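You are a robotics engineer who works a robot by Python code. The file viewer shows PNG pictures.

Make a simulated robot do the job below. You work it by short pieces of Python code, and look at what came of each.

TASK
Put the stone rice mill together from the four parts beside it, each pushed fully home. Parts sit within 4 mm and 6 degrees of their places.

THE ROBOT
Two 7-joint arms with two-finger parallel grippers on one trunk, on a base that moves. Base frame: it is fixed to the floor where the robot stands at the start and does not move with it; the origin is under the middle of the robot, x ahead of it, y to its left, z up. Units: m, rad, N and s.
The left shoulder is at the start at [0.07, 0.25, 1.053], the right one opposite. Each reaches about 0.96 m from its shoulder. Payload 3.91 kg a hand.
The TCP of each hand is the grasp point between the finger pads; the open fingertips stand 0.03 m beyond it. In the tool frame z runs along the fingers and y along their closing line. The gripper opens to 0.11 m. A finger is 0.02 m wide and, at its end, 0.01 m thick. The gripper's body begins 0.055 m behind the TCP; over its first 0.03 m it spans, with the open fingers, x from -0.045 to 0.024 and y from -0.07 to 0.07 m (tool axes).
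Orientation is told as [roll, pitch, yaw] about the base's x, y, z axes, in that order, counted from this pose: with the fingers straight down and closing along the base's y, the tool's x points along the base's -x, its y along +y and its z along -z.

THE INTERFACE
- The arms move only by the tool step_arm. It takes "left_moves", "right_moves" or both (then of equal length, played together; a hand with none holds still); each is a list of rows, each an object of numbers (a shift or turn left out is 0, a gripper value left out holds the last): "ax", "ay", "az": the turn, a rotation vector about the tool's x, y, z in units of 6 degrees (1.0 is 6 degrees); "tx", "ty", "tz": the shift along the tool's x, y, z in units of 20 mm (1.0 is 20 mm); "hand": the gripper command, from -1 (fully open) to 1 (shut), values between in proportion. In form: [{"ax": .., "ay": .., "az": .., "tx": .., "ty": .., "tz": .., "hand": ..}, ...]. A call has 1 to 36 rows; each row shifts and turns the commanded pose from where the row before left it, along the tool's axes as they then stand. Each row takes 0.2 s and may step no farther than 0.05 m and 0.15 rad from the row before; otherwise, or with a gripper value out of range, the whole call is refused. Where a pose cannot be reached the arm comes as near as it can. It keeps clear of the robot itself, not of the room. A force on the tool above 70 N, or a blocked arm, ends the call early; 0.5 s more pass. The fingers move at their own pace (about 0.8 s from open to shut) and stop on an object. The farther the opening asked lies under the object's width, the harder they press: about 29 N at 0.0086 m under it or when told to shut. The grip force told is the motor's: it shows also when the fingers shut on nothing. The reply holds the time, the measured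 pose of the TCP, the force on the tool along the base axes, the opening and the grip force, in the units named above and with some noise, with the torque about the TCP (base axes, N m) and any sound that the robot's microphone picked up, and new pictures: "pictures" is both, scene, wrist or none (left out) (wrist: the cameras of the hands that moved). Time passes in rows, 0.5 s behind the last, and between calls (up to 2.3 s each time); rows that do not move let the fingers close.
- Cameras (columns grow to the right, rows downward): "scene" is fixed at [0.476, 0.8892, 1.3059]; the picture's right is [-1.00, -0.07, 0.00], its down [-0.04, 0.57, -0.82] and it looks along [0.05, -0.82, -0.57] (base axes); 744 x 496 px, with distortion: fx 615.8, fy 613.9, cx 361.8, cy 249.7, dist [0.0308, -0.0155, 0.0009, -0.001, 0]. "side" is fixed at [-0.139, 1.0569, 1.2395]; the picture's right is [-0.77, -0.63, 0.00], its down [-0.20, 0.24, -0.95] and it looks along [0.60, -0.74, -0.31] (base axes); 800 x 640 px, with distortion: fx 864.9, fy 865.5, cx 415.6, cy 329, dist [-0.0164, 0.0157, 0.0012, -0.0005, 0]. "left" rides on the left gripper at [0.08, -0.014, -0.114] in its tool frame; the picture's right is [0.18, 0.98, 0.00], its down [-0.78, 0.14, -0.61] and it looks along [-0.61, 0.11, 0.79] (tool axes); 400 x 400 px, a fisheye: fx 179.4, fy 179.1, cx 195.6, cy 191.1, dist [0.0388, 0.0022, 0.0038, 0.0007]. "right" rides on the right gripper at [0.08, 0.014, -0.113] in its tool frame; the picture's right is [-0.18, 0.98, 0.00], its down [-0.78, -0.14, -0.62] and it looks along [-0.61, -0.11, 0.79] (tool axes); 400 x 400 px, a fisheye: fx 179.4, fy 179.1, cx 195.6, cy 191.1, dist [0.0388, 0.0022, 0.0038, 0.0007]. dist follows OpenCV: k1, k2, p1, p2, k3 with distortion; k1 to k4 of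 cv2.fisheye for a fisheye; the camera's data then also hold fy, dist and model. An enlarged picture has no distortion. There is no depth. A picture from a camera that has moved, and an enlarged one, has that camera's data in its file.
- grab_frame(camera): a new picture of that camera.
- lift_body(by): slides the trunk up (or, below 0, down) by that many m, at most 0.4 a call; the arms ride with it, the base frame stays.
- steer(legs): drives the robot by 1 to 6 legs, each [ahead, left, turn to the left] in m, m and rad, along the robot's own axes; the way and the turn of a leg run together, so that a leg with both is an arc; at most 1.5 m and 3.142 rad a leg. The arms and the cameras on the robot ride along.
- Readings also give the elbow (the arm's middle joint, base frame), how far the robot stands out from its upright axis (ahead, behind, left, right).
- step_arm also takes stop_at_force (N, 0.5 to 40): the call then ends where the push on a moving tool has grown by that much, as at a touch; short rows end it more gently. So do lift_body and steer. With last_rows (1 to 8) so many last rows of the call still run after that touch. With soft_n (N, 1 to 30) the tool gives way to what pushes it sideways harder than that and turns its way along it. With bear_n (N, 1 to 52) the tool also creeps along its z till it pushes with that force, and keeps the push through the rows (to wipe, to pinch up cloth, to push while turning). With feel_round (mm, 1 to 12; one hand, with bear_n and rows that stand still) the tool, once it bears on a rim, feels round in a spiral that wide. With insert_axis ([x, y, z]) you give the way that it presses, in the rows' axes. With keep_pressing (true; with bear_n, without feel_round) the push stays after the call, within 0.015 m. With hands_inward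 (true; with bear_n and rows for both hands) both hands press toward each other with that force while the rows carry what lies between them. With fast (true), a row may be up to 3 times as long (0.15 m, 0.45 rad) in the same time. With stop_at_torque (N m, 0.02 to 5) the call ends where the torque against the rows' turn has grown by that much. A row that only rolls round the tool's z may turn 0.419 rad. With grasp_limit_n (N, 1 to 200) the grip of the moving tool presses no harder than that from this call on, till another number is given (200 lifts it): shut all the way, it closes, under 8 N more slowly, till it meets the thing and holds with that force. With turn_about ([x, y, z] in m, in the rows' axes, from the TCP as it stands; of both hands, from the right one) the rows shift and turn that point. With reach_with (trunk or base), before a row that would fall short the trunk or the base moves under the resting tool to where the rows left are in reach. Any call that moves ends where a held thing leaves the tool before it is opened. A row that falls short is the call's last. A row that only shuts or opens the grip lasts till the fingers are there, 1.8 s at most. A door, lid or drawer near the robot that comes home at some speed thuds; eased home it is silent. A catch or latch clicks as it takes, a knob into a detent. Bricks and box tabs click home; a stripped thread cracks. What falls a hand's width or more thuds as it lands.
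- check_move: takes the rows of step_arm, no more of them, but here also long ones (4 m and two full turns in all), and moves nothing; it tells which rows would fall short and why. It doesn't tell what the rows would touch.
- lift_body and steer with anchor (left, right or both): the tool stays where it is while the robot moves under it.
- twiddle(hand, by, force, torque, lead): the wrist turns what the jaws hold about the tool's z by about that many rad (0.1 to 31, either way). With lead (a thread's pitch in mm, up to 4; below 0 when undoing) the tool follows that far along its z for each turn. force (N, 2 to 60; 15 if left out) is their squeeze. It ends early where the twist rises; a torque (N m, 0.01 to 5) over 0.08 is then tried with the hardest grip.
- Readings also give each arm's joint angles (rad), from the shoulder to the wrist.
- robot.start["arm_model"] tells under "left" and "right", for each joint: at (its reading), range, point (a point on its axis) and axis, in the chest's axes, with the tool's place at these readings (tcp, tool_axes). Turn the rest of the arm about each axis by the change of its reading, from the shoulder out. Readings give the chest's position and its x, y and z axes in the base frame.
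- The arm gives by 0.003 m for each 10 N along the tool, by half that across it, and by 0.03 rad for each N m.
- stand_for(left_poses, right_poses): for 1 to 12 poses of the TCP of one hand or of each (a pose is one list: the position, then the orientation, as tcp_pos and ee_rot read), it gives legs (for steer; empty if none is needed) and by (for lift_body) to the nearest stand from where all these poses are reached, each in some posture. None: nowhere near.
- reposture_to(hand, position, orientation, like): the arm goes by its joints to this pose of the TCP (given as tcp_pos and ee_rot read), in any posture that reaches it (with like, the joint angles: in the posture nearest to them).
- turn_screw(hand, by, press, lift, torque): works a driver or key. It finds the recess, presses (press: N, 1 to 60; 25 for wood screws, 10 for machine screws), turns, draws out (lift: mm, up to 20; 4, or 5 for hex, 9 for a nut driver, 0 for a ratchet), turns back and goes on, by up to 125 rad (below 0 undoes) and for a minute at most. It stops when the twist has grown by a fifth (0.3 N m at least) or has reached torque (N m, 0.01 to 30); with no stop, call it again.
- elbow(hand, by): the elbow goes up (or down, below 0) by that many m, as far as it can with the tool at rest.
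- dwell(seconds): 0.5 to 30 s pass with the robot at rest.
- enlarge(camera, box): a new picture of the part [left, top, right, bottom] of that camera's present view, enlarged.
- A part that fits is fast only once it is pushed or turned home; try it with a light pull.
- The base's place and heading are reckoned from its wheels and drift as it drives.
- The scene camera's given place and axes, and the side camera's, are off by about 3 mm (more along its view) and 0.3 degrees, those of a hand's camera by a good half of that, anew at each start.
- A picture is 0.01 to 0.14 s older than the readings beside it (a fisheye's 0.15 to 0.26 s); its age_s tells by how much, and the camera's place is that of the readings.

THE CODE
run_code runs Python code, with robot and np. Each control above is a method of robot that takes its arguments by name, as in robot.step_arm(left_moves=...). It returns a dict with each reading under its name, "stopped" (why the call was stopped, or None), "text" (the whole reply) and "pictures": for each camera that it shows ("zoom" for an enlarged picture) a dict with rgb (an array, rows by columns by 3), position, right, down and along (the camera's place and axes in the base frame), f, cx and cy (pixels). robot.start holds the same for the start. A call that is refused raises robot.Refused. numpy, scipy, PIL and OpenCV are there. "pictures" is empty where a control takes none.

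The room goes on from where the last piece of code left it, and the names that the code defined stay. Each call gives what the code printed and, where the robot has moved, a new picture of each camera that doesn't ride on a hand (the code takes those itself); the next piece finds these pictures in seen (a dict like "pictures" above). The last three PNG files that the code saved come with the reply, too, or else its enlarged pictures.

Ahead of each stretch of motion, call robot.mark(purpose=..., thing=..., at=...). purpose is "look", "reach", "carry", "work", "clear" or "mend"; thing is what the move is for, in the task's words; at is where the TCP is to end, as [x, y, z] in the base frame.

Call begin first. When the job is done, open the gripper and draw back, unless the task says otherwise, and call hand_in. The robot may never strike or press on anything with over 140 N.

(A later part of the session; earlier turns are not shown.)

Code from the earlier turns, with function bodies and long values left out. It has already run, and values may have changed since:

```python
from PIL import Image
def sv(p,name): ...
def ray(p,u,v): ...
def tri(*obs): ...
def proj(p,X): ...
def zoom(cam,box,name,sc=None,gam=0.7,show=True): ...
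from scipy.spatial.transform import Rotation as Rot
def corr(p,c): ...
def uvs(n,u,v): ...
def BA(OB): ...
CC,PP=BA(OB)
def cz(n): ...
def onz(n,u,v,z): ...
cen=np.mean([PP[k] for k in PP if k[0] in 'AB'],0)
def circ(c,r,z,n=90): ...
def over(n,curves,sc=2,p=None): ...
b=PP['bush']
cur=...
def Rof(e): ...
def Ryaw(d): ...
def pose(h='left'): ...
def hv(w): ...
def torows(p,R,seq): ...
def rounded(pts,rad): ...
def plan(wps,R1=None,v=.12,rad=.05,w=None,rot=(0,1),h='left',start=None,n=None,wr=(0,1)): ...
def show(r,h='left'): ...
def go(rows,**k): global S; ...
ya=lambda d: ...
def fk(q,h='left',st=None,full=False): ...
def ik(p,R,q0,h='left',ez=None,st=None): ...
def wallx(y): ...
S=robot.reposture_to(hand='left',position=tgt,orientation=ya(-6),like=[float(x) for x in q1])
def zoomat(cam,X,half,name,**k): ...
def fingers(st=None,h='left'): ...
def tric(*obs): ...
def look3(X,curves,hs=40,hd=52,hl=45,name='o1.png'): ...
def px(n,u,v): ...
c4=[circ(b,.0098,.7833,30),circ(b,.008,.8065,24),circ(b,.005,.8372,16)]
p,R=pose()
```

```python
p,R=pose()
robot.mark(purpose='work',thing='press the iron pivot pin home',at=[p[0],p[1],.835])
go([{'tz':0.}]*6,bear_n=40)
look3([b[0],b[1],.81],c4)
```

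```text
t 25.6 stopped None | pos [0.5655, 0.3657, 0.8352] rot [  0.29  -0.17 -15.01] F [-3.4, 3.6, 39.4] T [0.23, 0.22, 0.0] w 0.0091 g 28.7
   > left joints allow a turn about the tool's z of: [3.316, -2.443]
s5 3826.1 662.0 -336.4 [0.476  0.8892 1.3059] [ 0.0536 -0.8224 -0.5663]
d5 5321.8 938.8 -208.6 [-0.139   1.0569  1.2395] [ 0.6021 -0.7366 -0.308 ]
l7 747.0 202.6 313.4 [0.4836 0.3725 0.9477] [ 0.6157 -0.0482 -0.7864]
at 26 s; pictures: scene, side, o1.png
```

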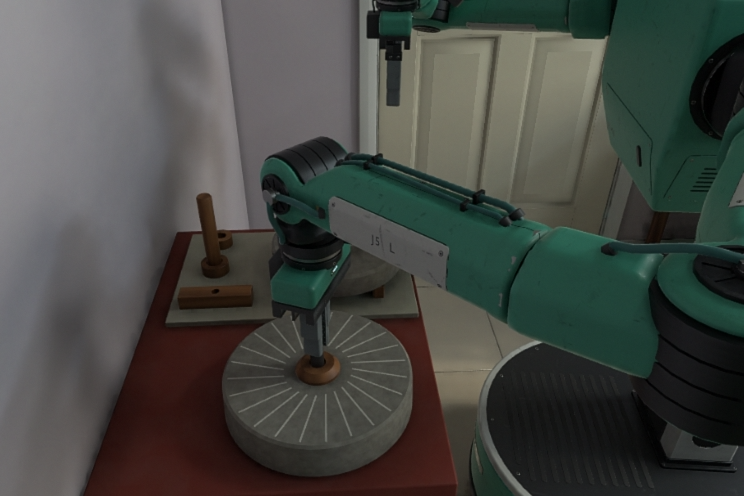

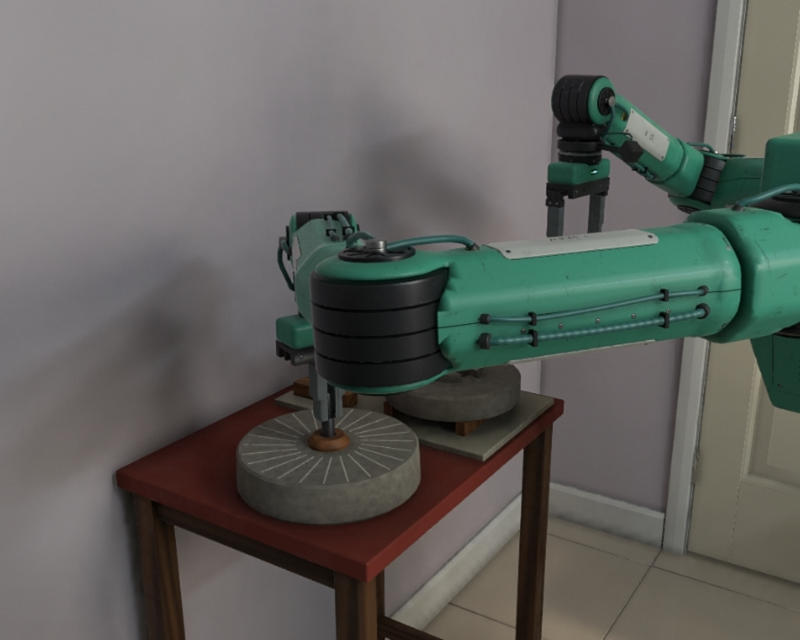

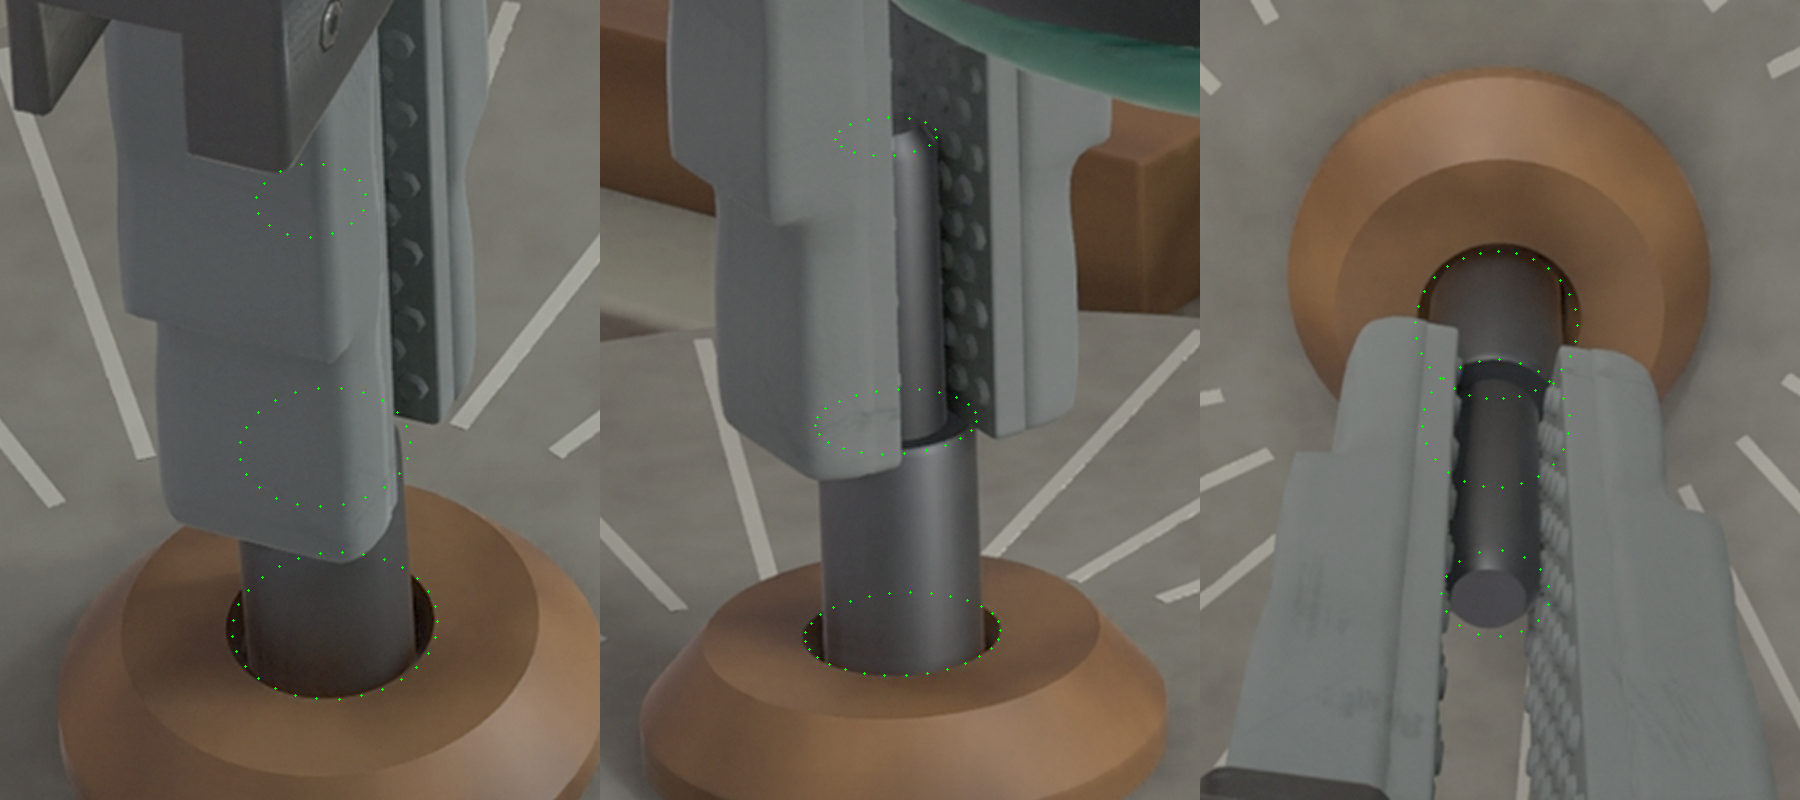

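```python
p,R=pose()
robot.mark(purpose='clear',thing='iron pivot pin',at=[p[0],p[1],.89])
go([{'tz':0.}])
fz=S['left_contact_force'][2]
p,R=pose()
pre=[{'tz':-float(max(0,fz-2)*.0003/.02)}] if fz>5 else []
go(pre+[{'hand':hv(.03)}]+[{'tz':-.4,'hand':hv(.04)},{'tz':-.8,'hand':hv(.05)}])
p,R=pose()
dl=np.array([-.0002,-.0009,.0017])
t=np.array([cen[0],cen[1],.842])-dl
robot.mark(purpose='reach',thing='upper (runner) stone by its collar',at=[float(t[0]),float(t[1]),.819])
go(plan([[p[0],p[1],.895],[t[0],t[1],.885],t],Ryaw(-18.1),v=.14,rad=.03,w=.11,wr=(0.15,.7)))
c5=[circ(cen,.0428,.8005,60),circ(cen,.045,.789,60),fingers()+dl]
zoomat('scene',[cen[0],cen[1],.805],45,'s6',show=False);zoomat('side',[cen[0],cen[1],.805],52,'d6',show=False);zoomat('left',[cen[0],cen[1],.80],75,'l6b',show=False);zoomat('right',[cen[0],cen[1],.80],40,'r6',show=False)
Image.fromarray(np.hstack([over('s6',c5)[:,300:1200],over('d6',c5)[140:1140,250:1350]])).save('o1.png')
Image.fromarray(np.hstack([over('l6b',c5),over('r6',c5)])).save('o2.png')
```

```text
t 25.9 stopped None | pos [0.5656, 0.3657, 0.8352] rot [  0.29  -0.11 -15.01] F [-3.8, 2.3, 38.7] T [0.23, 0.18, 0.01] w 0.0091 g 28.6
   > left joints allow a turn about the tool's z of: [3.316, -2.443]
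t 27.9 stopped None | pos [0.5635, 0.3679, 0.8506] rot [  0.     0.06 -15.07] F [-1.1, -0.5, 0.6] T [0.0, -0.02, -0.01] w 0.0499 g 0.1
   > left joints allow a turn about the tool's z of: [3.316, -2.443]
t 31.6 stopped None | pos [0.5663, 0.1092, 0.8408] rot [  0.23   0.11 -17.88] F [-0.1, 0.4, 0.5] T [0.0, 0.0, 0.03] w 0.1101 g 0.1
   > left joints allow a turn about the tool's z of: [3.84, -2.094]
s6 3396.3 516.7 370.2 [0.476  0.8892 1.3059] [ 0.0536 -0.8224 -0.5663]
d6 5318.3 169.7 110.9 [-0.139   1.0569  1.2395] [ 0.6021 -0.7366 -0.308 ]
l6b 401.4 204.5 294.1 [0.4867 0.1194 0.954 ] [ 0.6092 -0.0793 -0.789 ]
r6 530.1 -221.5 379.0 [ 0.4116 -0.0822  1.0901] [ 0.6041 -0.1108 -0.7891]
at 32 s; pictures: scene, side, o1.png, o2.png
```

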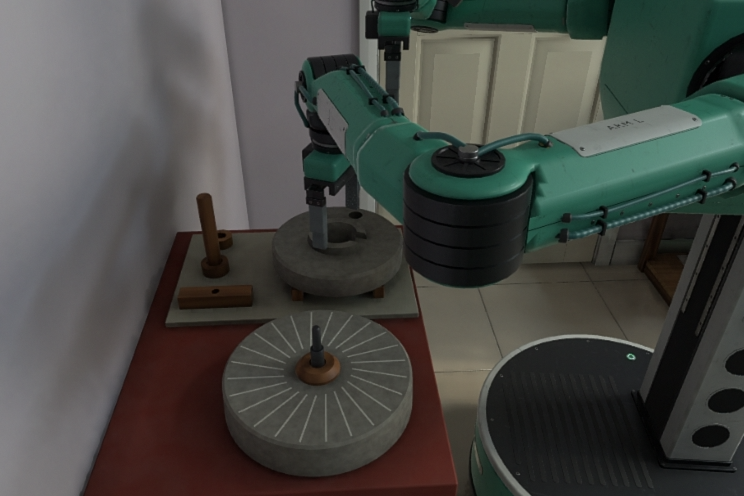

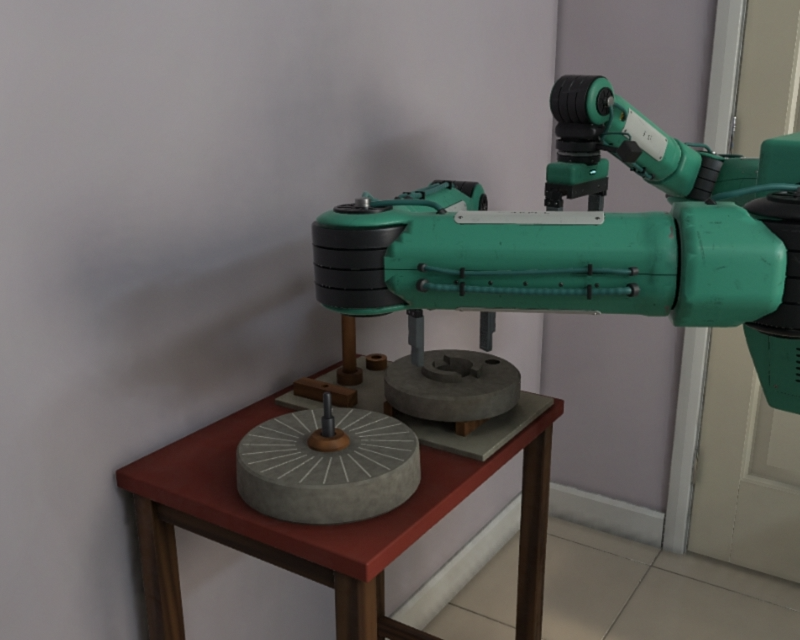

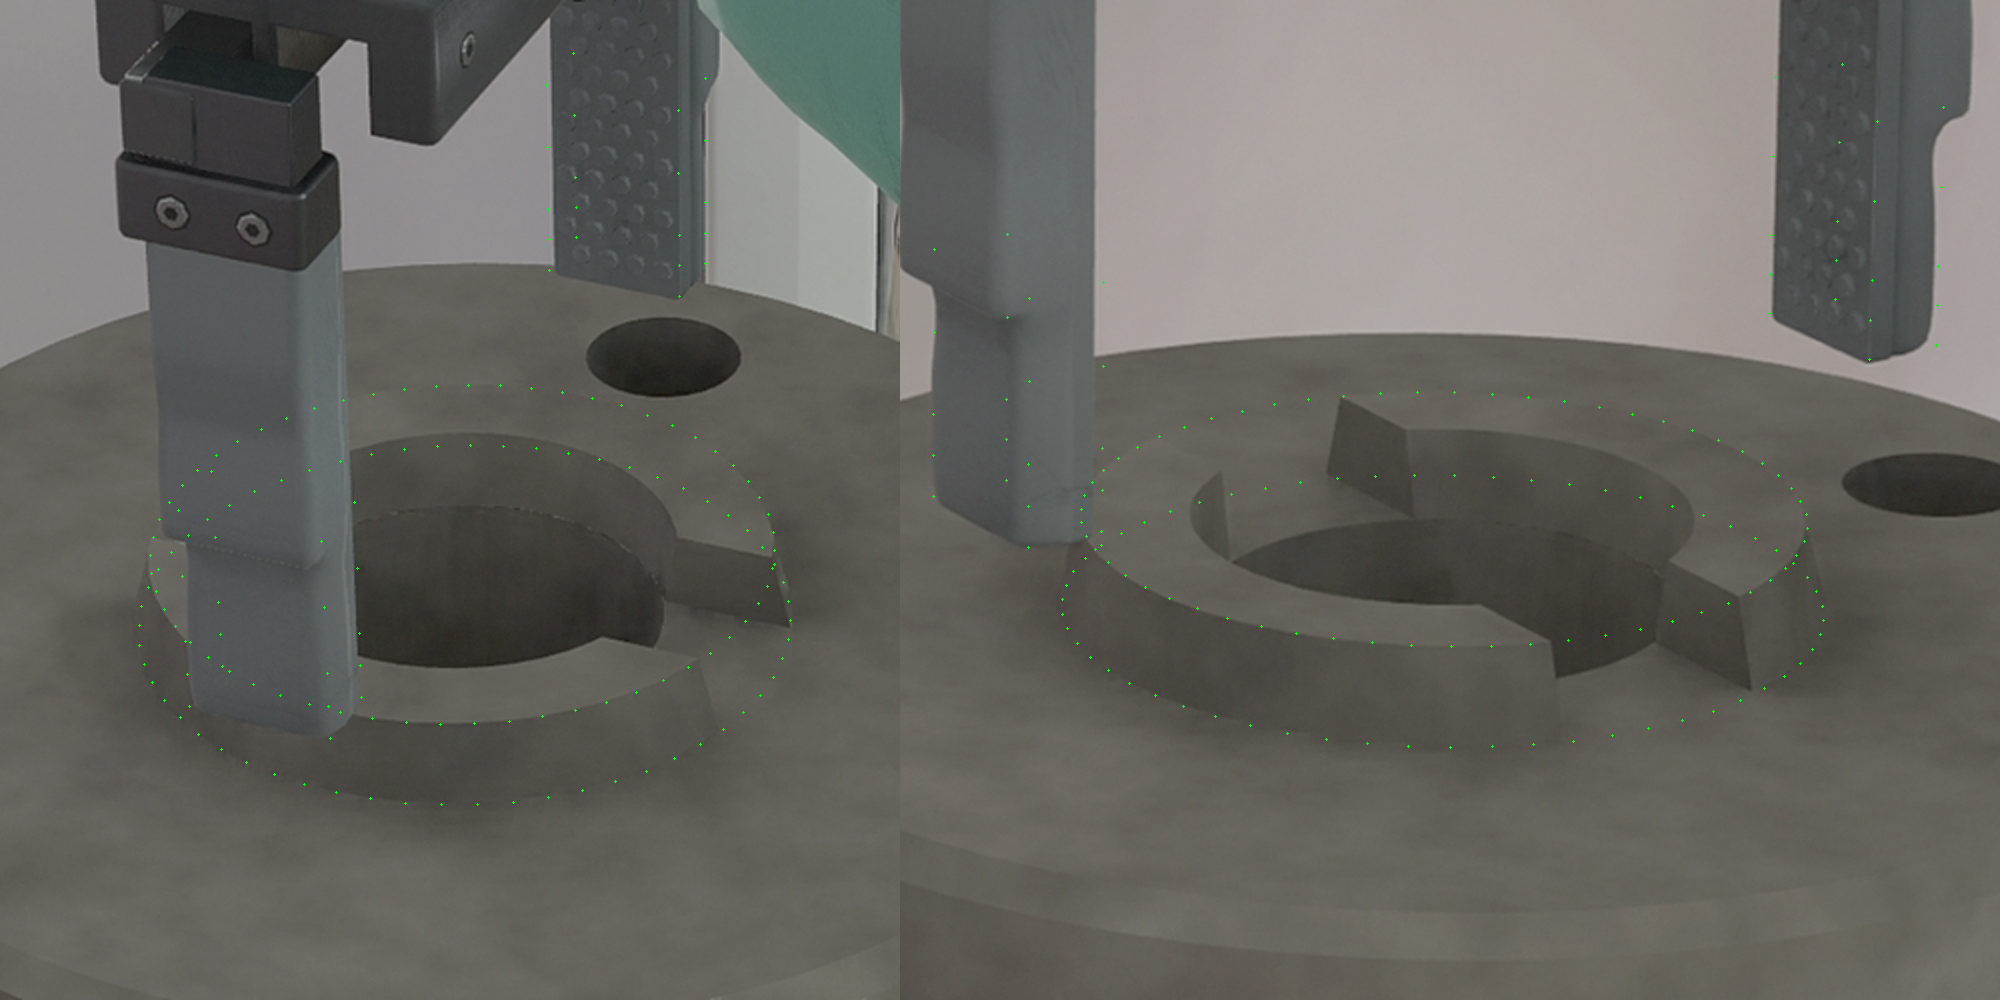

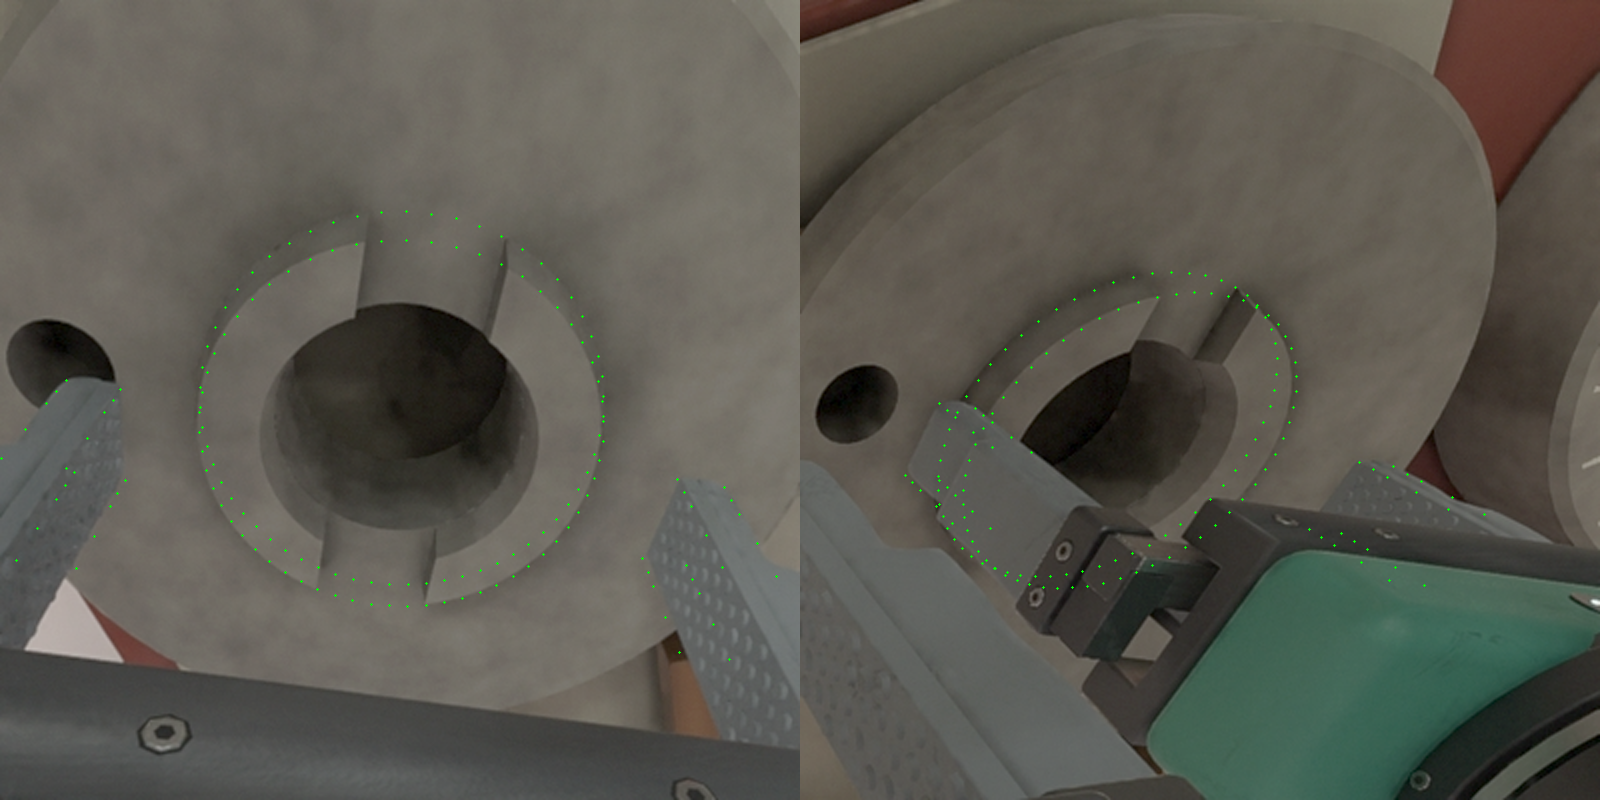

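```python
t=np.array([cen[0],cen[1],.820])-dl
go(plan([t],Ryaw(-18.1),v=.04,w=.102)+[{'hand':1.}])
Sg=S
def wz(name,box=[120,115,270,265]): return zoom('left',box,name,show=False)
wz('wa')
robot.mark(purpose='carry',thing='upper (runner) stone onto the bed stone',at=[.5644,.3672,.837])
go([{'tz':-.1}]*3+[{'tz':-.15}]*3+[{'tz':0.}]*3)
wz('wb')
zoomat('side',[cen[0],cen[1],.785],62,'d6',show=False)
Image.fromarray(np.hstack([over('wa',[]),over('wb',[])])).save('o1.png')
Image.fromarray(over('d6',cur)).save('o2.png')
```

```text
t 33.8 stopped None | pos [0.566, 0.1091, 0.8181] rot [ -0.17   0.   -18.45] F [-2.7, -3.1, -0.6] T [0.03, -0.09, 0.03] w 0.0918 g 28.8
   > left joints allow a turn about the tool's z of: [3.84, -2.094]
wa 427.2 201.7 203.1 [0.4867 0.1207 0.9315] [ 0.6072 -0.0894 -0.7894]
t 35.7 stopped None | pos [0.5675, 0.1101, 0.8253] rot [ -0.11   0.46 -18.51] F [-0.7, 0.2, -20.7] T [0.06, 0.04, -0.01] w 0.0918 g 28.9
   > left joints allow a turn about the tool's z of: [3.84, -2.094]
wb 427.2 201.7 203.1 [0.4874 0.1232 0.9395] [ 0.6035 -0.0864 -0.7927]
d6 4463.2 209.3 77.4 [-0.139   1.0569  1.2395] [ 0.6021 -0.7366 -0.308 ]
at 36 s; pictures: scene, side, o1.png, o2.png
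```

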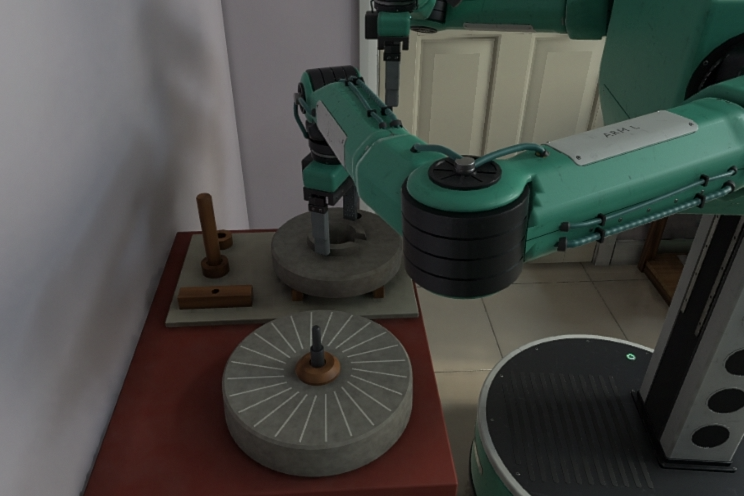

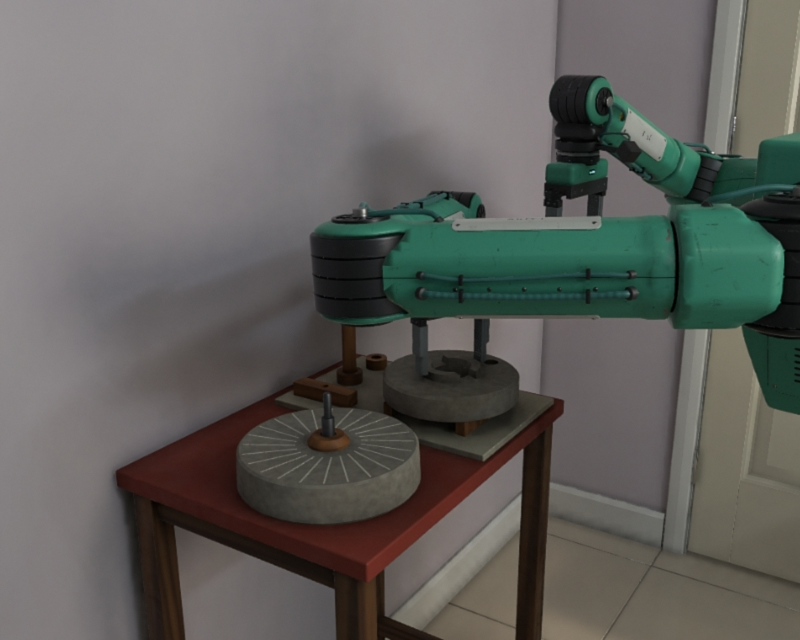

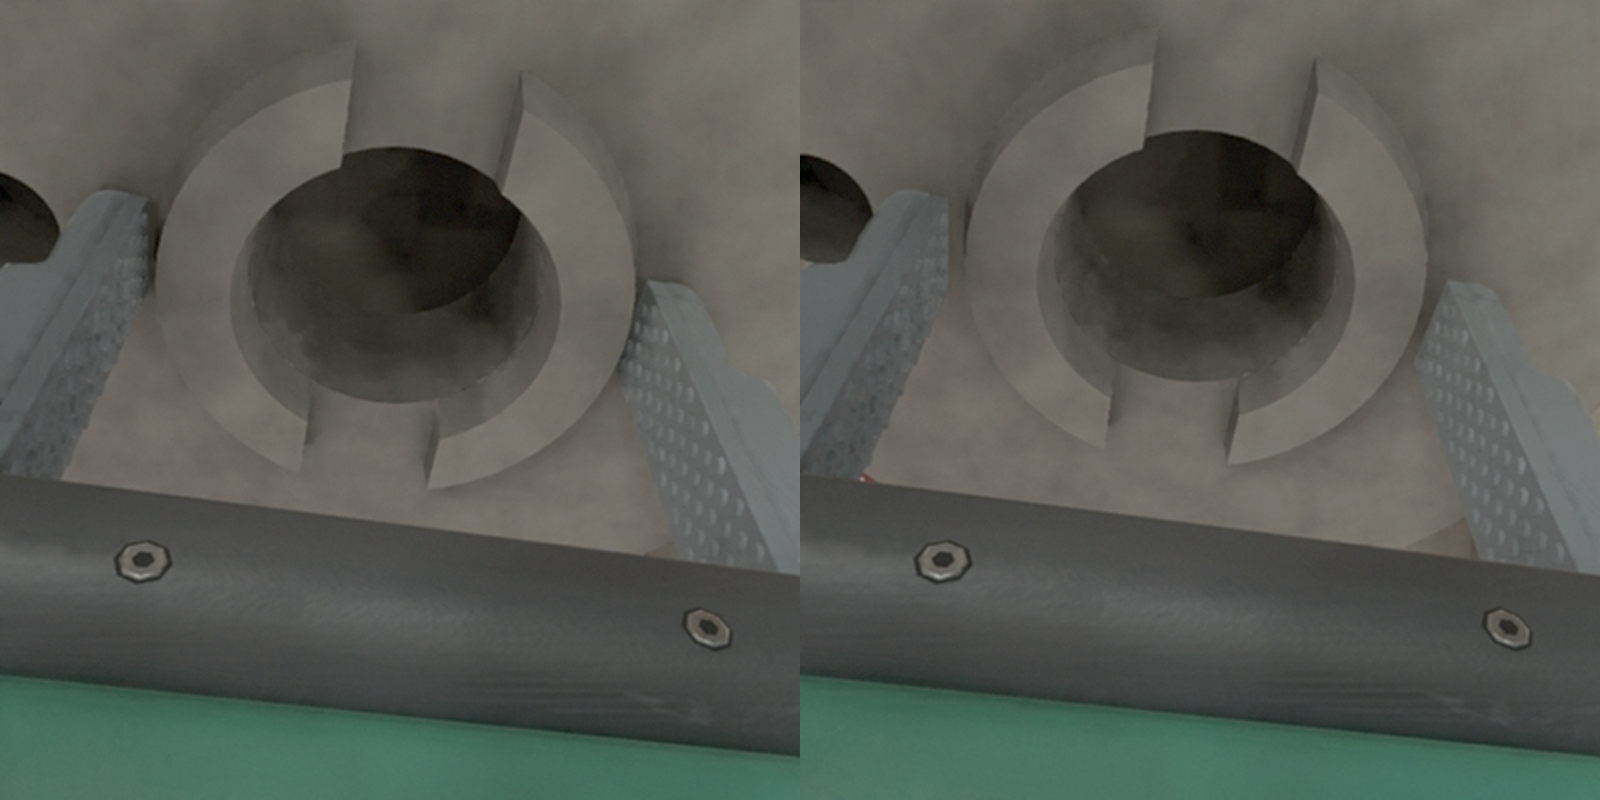

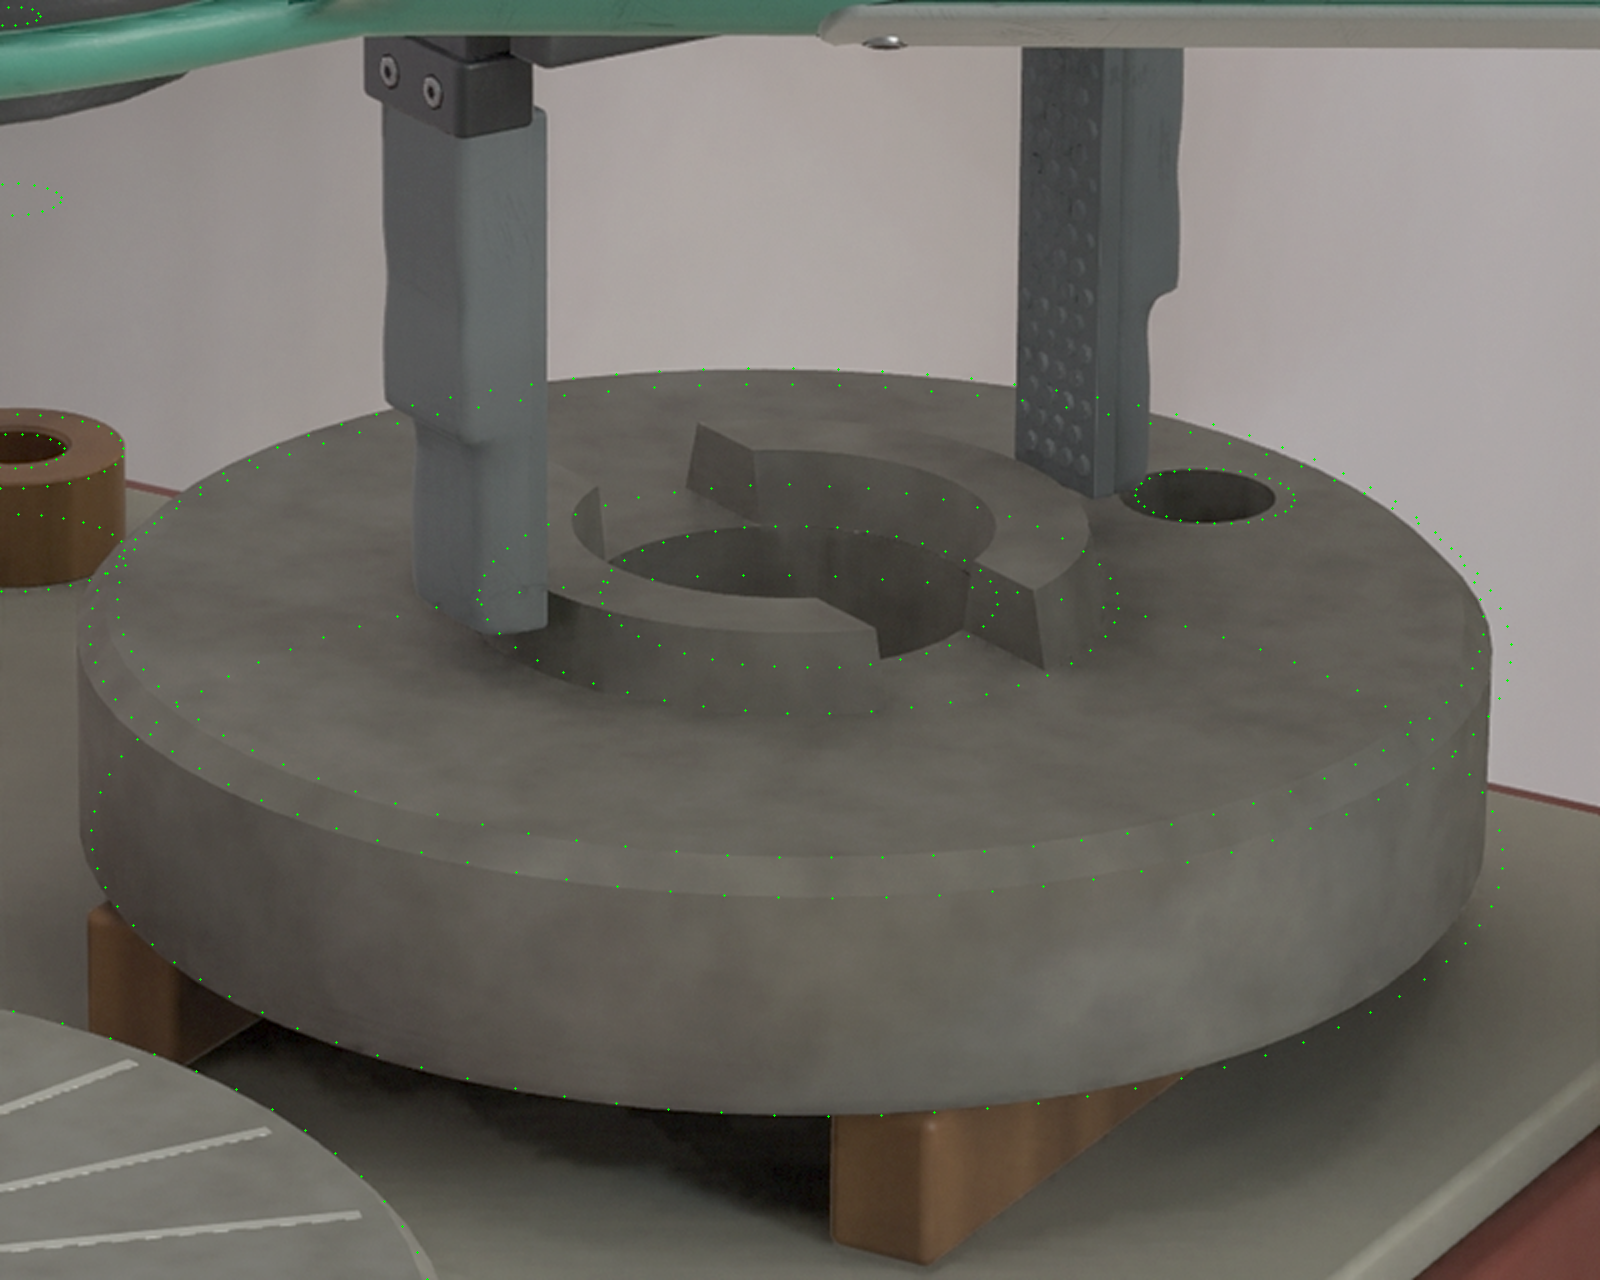

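```python
zoomat('scene',[cen[0],cen[1],.795],45,'s6',show=False)
Image.fromarray(over('s6',[])).save('o1.png')
print(S['text'])
qL=np.array(S['left_joint angles']);qR=np.array(S['right_joint angles'])
for ax in (50,60,70):
    u=np.array([np.cos(np.radians(ax)),np.sin(np.radians(ax)),0])
    for c in ([.567,.11,.788],[.567,.11,.89],[.564,.366,.89],[.564,.366,.806]):
        c=np.array(c)
        l,e=ik(c+.094*u,Ryaw(ax-180),qL+[0,0,0,0,0,0,-1.7],ez=1.05)
        r,e2=ik(c-.094*u,Ryaw(ax),qR+[0,0,0,0,0,0,-1],h='right',ez=1.03)
        print(ax,c,'L',l.round(2),round(e,4),'R',r.round(2),round(e2,4))
```

```text
s6 3396.3 516.7 336.8 [0.476  0.8892 1.3059] [ 0.0536 -0.8224 -0.5663]
time: 35.7
left_tcp_pos: [0.5675, 0.1101, 0.8253]
left_ee_rot: [-0.002, 0.008, -0.323]
left_contact_force: [-0.7, 0.2, -20.7]
left_mean force: [-1.05, 1.36, -19.42]
left_ft_torque: [0.06, 0.04, -0.01]
left_width: 0.0918
left_grasp_force: 28.9
left_joint angles: [1.518, 0.572, -1.592, 1.789, 1.517, -1.534, 0.895]
left_elbow: [0.4177, 0.4501, 1.035]
right_tcp_pos: [0.4932, -0.0962, 0.9764]
right_ee_rot: [-0.002, 0.004, 0.0]
right_contact_force: [-0.1, -1.3, 0.1]
right_mean force: [-0.36, 0.1, 0.19]
right_ft_torque: [0.01, 0.02, 0.01]
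right_width: 0.1099
right_grasp_force: 0.1
right_joint angles: [1.433, 0.504, -1.087, 1.974, -1.522, 2.002, -1.691]
right_elbow: [0.427, -0.4275, 1.0147]
left joints allow a turn about the tool's z of: [3.84, -2.094]
trunk travel left (down, up): [-0.489, 0.451]
robot x, y, heading: [-0.0026, 0.0009, -0.003]
stands out: [0.619, 0.29, 0.518, 0.507]
chest position: [0.007, 0.0004, 1.0533]
chest axes: [[1.0, 0.0002, -0.0058], [-0.0002, 1.0, -0.0006], [0.0058, 0.0006, 1.0]]
50 [0.567 0.11  0.788] L [ 1.57  0.64 -1.77  1.61  1.56 -1.38 -1.29] 0.0 R [ 1.52  0.24 -1.71  1.75 -1.65  1.43 -2.5 ] 0.0
50 [0.567 0.11  0.89 ] L [ 1.56  0.65 -1.48  1.63  1.56 -1.65 -1.29] 0.0 R [ 1.51  0.24 -1.43  1.76 -1.61  1.71 -2.5 ] 0.0
50 [0.564 0.366 0.89 ] L [ 1.55  1.06 -1.46  1.53  1.55 -1.65 -1.8 ] 0.0 R [ 1.63 -0.4  -1.56  1.04 -1.52  1.58 -2.58] 0.0052
50 [0.564 0.366 0.806] L [ 1.57  1.05 -1.71  1.52  1.58 -1.42 -1.8 ] 0.0 R [ 1.44 -0.4  -1.58  1.03 -1.7   1.54 -2.58] 0.0057
60 [0.567 0.11  0.788] L [ 1.57  0.67 -1.77  1.66  1.55 -1.38 -1.1 ] 0.0 R [ 1.52  0.26 -1.7   1.72 -1.64  1.43 -2.72] 0.0
60 [0.567 0.11  0.89 ] L [ 1.56  0.69 -1.48  1.68  1.57 -1.65 -1.11] 0.0 R [ 1.51  0.26 -1.42  1.74 -1.61  1.71 -2.72] 0.0
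60 [0.564 0.366 0.89 ] L [ 1.54  1.1  -1.46  1.57  1.56 -1.65 -1.62] 0.0 R [ 1.57 -0.4  -1.49  1.   -1.61  1.64 -2.79] 0.0004
60 [0.564 0.366 0.806] L [ 1.57  1.09 -1.71  1.56  1.57 -1.42 -1.63] 0.0 R [ 1.47 -0.4  -1.61  0.99 -1.65  1.52 -2.8 ] 0.0005
70 [0.567 0.11  0.788] L [ 1.57  0.71 -1.77  1.72  1.54 -1.38 -0.91] 0.0 R [ 1.52  0.27 -1.7   1.69 -1.64  1.43 -2.93] 0.0
70 [0.567 0.11  0.89 ] L [ 1.56  0.73 -1.48  1.74  1.57 -1.65 -0.91] 0.0 R [ 1.51  0.27 -1.42  1.71 -1.62  1.71 -2.93] 0.0
70 [0.564 0.366 0.89 ] L [ 1.54  1.14 -1.46  1.61  1.56 -1.65 -1.45] 0.0 R [ 1.55 -0.39 -1.46  0.97 -1.66  1.66 -3.  ] 0.0003
70 [0.564 0.366 0.806] L [ 1.57  1.13 -1.71  1.6   1.56 -1.42 -1.45] 0.0 R [ 1.52 -0.39 -1.67  0.96 -1.57  1.48 -3.  ] 0.0008
at 36 s; pictures: o1.png
```

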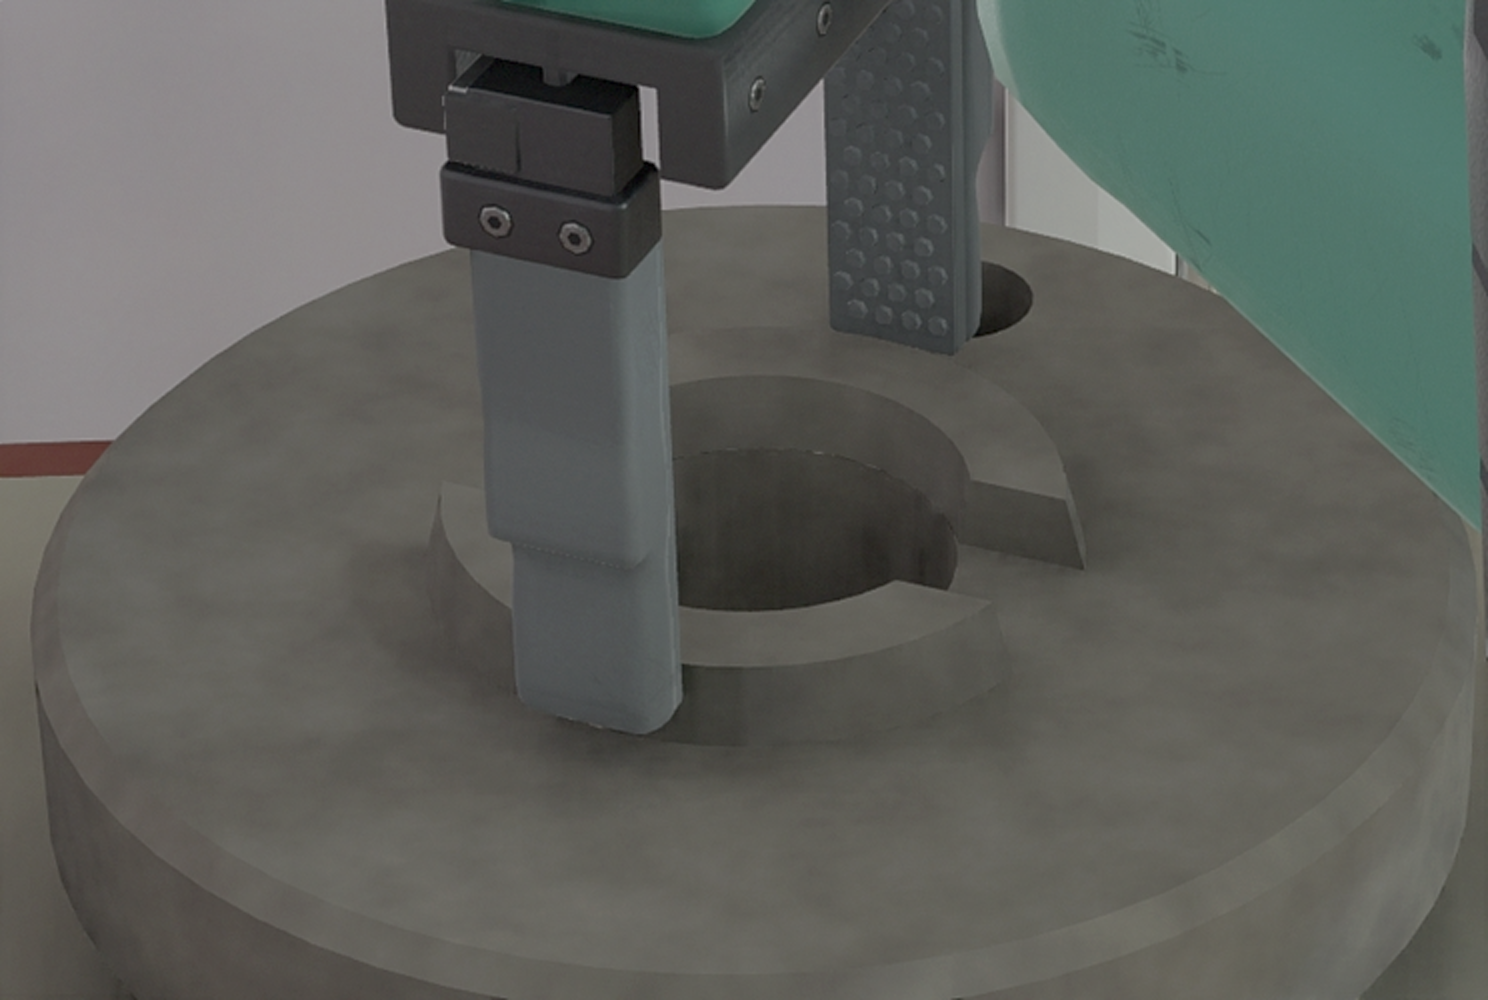

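```python
obs={'A2o':[('d6',698/2,422/2)],'A2i':[('d6',753/2,450/2)],'B1o':[('d6',876/2,628/2),('s6',992/2,602/2)],'B1i':[('d6',818/2,598/2),('s6',897/2,579/2)],'A1o':[('d6',1033/2,589/2),('s6',1069/2,501/2)],'A1i':[('d6',975/2,560/2),('s6',973/2,480/2)],'B2i':[('d6',599/2,485/2)],'B2o':[('s6',442/2,481/2)],'rhole':[('d6',1197/2,496/2)]}
for k,o in obs.items():
    for n,u,v in o: print(k,n,((onz(n,u,v,PP[k][2])-PP[k])*1000).round(1))
def Rh(yaw,tilt,inward):
    a=np.cross([0,0,-1.],inward)
    return Rot.from_rotvec(a*np.radians(tilt)).as_matrix()@Ryaw(yaw)
def chk(ax,ryaw,tilt):
    u=np.array([np.cos(np.radians(ax)),np.sin(np.radians(ax)),0]);d=.094+.03*np.sin(np.radians(tilt))
    L=[];Rr=[]
    for c in ([.568,.11,.84],[.568,.11,.788],[.568,.11,.895],[.566,.24,.895],[.564,.372,.895],[.564,.372,.803]):
        c=np.array(c);L.append((c+d*u,Rh(ax-180,tilt,-u),None));Rr.append((c-d*u,Rh(ryaw,tilt,u),None))
    print(ax,ryaw,tilt,robot.check_move(left_moves=torows(*pose(),L),right_moves=torows(*pose('right'),Rr))['text'])
for a in [(60,60,2),(65,65,2),(60,60,10),(60,60,20),(70,-110,2),(80,-100,2),(90,-90,2),(80,-100,15)]: chk(*a)
```

```text
A2o d6 [1.  2.5 0. ]
A2i d6 [1.2 2.2 0. ]
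B1o d6 [0.3 2.5 0. ]
B1o s6 [0.8 2.8 0. ]
B1i d6 [0.4 2.3 0. ]
B1i s6 [0.8 2.1 0. ]
A1o d6 [1.3 1.9 0. ]
A1o s6 [0.6 2.7 0. ]
A1i d6 [-0.1  2.8  0. ]
A1i s6 [0.6 2.9 0. ]
B2i d6 [0.4 2.9 0. ]
B2o s6 [1.1 2.8 0. ]
rhole d6 [1.2 2.4 0. ]
60 60 2 every row is in reach
65 65 2 every row is in reach
60 60 10 every row is in reach
60 60 20 every row is in reach
70 -110 2 every row is in reach
80 -100 2 every row is in reach
90 -90 2 every row is in reach
80 -100 15 every row is in reach
at 36 s; pictures: scene, side
```

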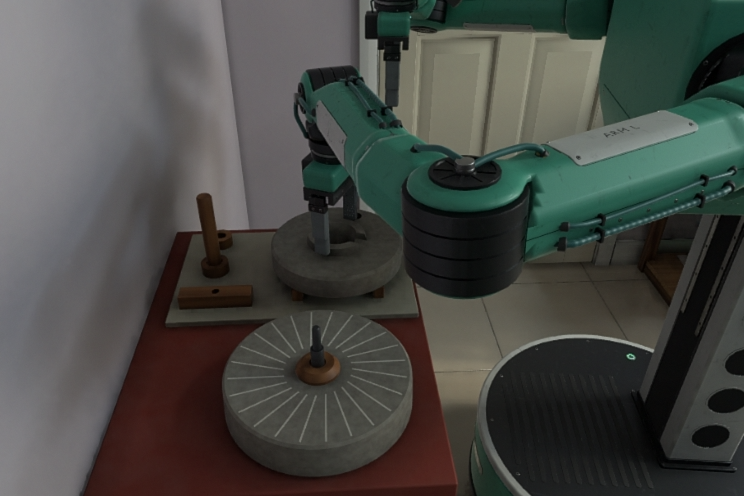

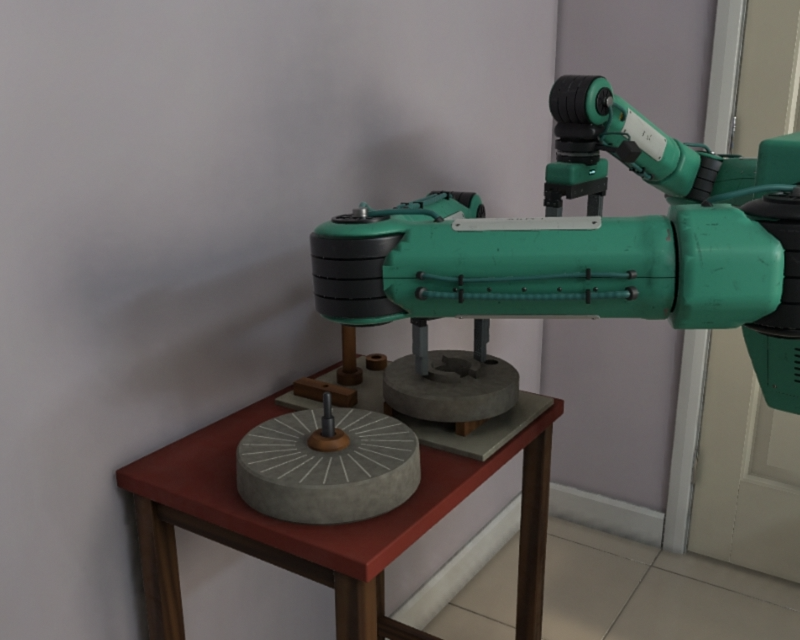

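```python
cen2=cen+np.array([.0007,.0025,0])
def chk2(ax,ryaw,tilt,ex=.014,yy=.372):
    u=np.array([np.cos(np.radians(ax)),np.sin(np.radians(ax)),0]);d=.094+.03*np.sin(np.radians(tilt))-ex
    L=[];Rr=[]
    for c in ([.568,.11,.84],[.568,.11,.788],[.568,.11,.895],[.566,.24,.895],[.564,yy,.895],[.564,yy,.803]):
        c=np.array(c);L.append((c+d*u,Rh(ax-180,tilt,-u),None));Rr.append((c-d*u,Rh(ryaw,tilt,u),None))
    q,e=ik(Rr[-1][0],Rr[-1][1],np.array([1.5,-.3,-1.6,1,-1.6,1.5,-2.7 if ryaw>0 else 0]),h='right',ez=1.03)
    print(ax,ryaw,tilt,q.round(2),round(e,4),robot.check_move(left_moves=torows(*pose(),L),right_moves=torows(*pose('right'),Rr))['text'])
for a in [(60,60,3),(65,65,3),(60,60,10),(60,60,20),(70,-110,3),(80,-100,3),(90,-90,3),(95,-85,3),(80,-100,8),(80,-100,15)]: chk2(*a)
```

```text
60 60 3 [ 1.44 -0.4  -1.58  0.99 -1.72  1.48 -2.8 ] 0.0074 right hand would fall short: row 5, 6 (row 5: joint 2 at its end (1 is at the shoulder); short by 0.005 m and 0.0 rad; no clear posture reaches the last pose from here; it does with the base 0.1 m ahead and 0.0 to the left; it does with the tool turned by [0.14, -0.506, -0.017] rad about the base axes; with reach_with the robot looks for a place from which the rows are in reach)
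65 65 3 [ 1.44 -0.4  -1.58  0.97 -1.71  1.48 -2.9 ] 0.0058 right hand would fall short: row 6 (row 6: joint 2 at its end (1 is at the shoulder); short by 0.092 m and 0.0 rad; no clear posture reaches the last pose from here; it does with the base 0.1 m ahead and 0.0 to the left; it does with the tool turned by [0.175, -0.489, -0.017] rad about the base axes; with reach_with the robot looks for a place from which the rows are in reach)
60 60 10 [ 1.52 -0.35 -1.68  1.09 -1.65  1.3  -2.72] 0.0 every row is in reach
60 60 20 [ 1.52 -0.26 -1.71  1.27 -1.76  1.14 -2.6 ] 0.0 every row is in reach
70 -110 3 [ 1.45 -0.4  -1.58  0.95 -1.7   1.48  0.13] 0.0049 right hand would fall short: row 6 (row 6: joint 2 at its end (1 is at the shoulder); short by 0.034 m and 0.0 rad; no clear posture reaches the last pose from here; it does with the base 0.071 m ahead and 0.071 to the left and the trunk moved by 0.15; it does with the tool turned by [0.227, -0.471, -0.017] rad about the base axes; with reach_with the robot looks for a place from which the rows are in reach)
80 -100 3 [ 1.45 -0.4  -1.58  0.9  -1.68  1.47 -0.09] 0.0053 right hand would fall short: row 5, 6 (row 5: joint 2 at its end (1 is at the shoulder); short by 0.003 m and 0.0 rad; no clear posture reaches the last pose from here; it does with the base 0.1 m ahead and 0.0 to the left and the trunk moved by 0.15; with reach_with the robot looks for a place from which the rows are in reach)
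90 -90 3 [ 1.45 -0.4  -1.57  0.86 -1.67  1.47 -0.3 ] 0.0087 right hand would fall short: row 5, 6 (row 5: joint 2 at its end (1 is at the shoulder); short by 0.006 m and 0.0 rad; no clear posture reaches the last pose from here; it does with the base 0.071 m ahead and 0.071 to the left and the trunk moved by 0.15; with reach_with the robot looks for a place from which the rows are in reach)
95 -85 3 [ 1.45 -0.4  -1.57  0.85 -1.66  1.46 -0.41] 0.0113 right hand would fall short: row 5, 6 (row 5: joint 2 at its end (1 is at the shoulder); short by 0.01 m and 0.0 rad; no clear posture reaches the last pose from here; it does with the base 0.071 m ahead and 0.071 to the left and the trunk moved by 0.15; with reach_with the robot looks for a place from which the rows are in reach)
80 -100 8 [ 1.52 -0.36 -1.68  0.97 -1.56  1.33 -0.06] 0.0 every row is in reach
80 -100 15 [ 1.52 -0.28 -1.69  1.1  -1.57  1.19 -0.02] 0.0 every row is in reach
at 36 s; pictures: scene, side
```

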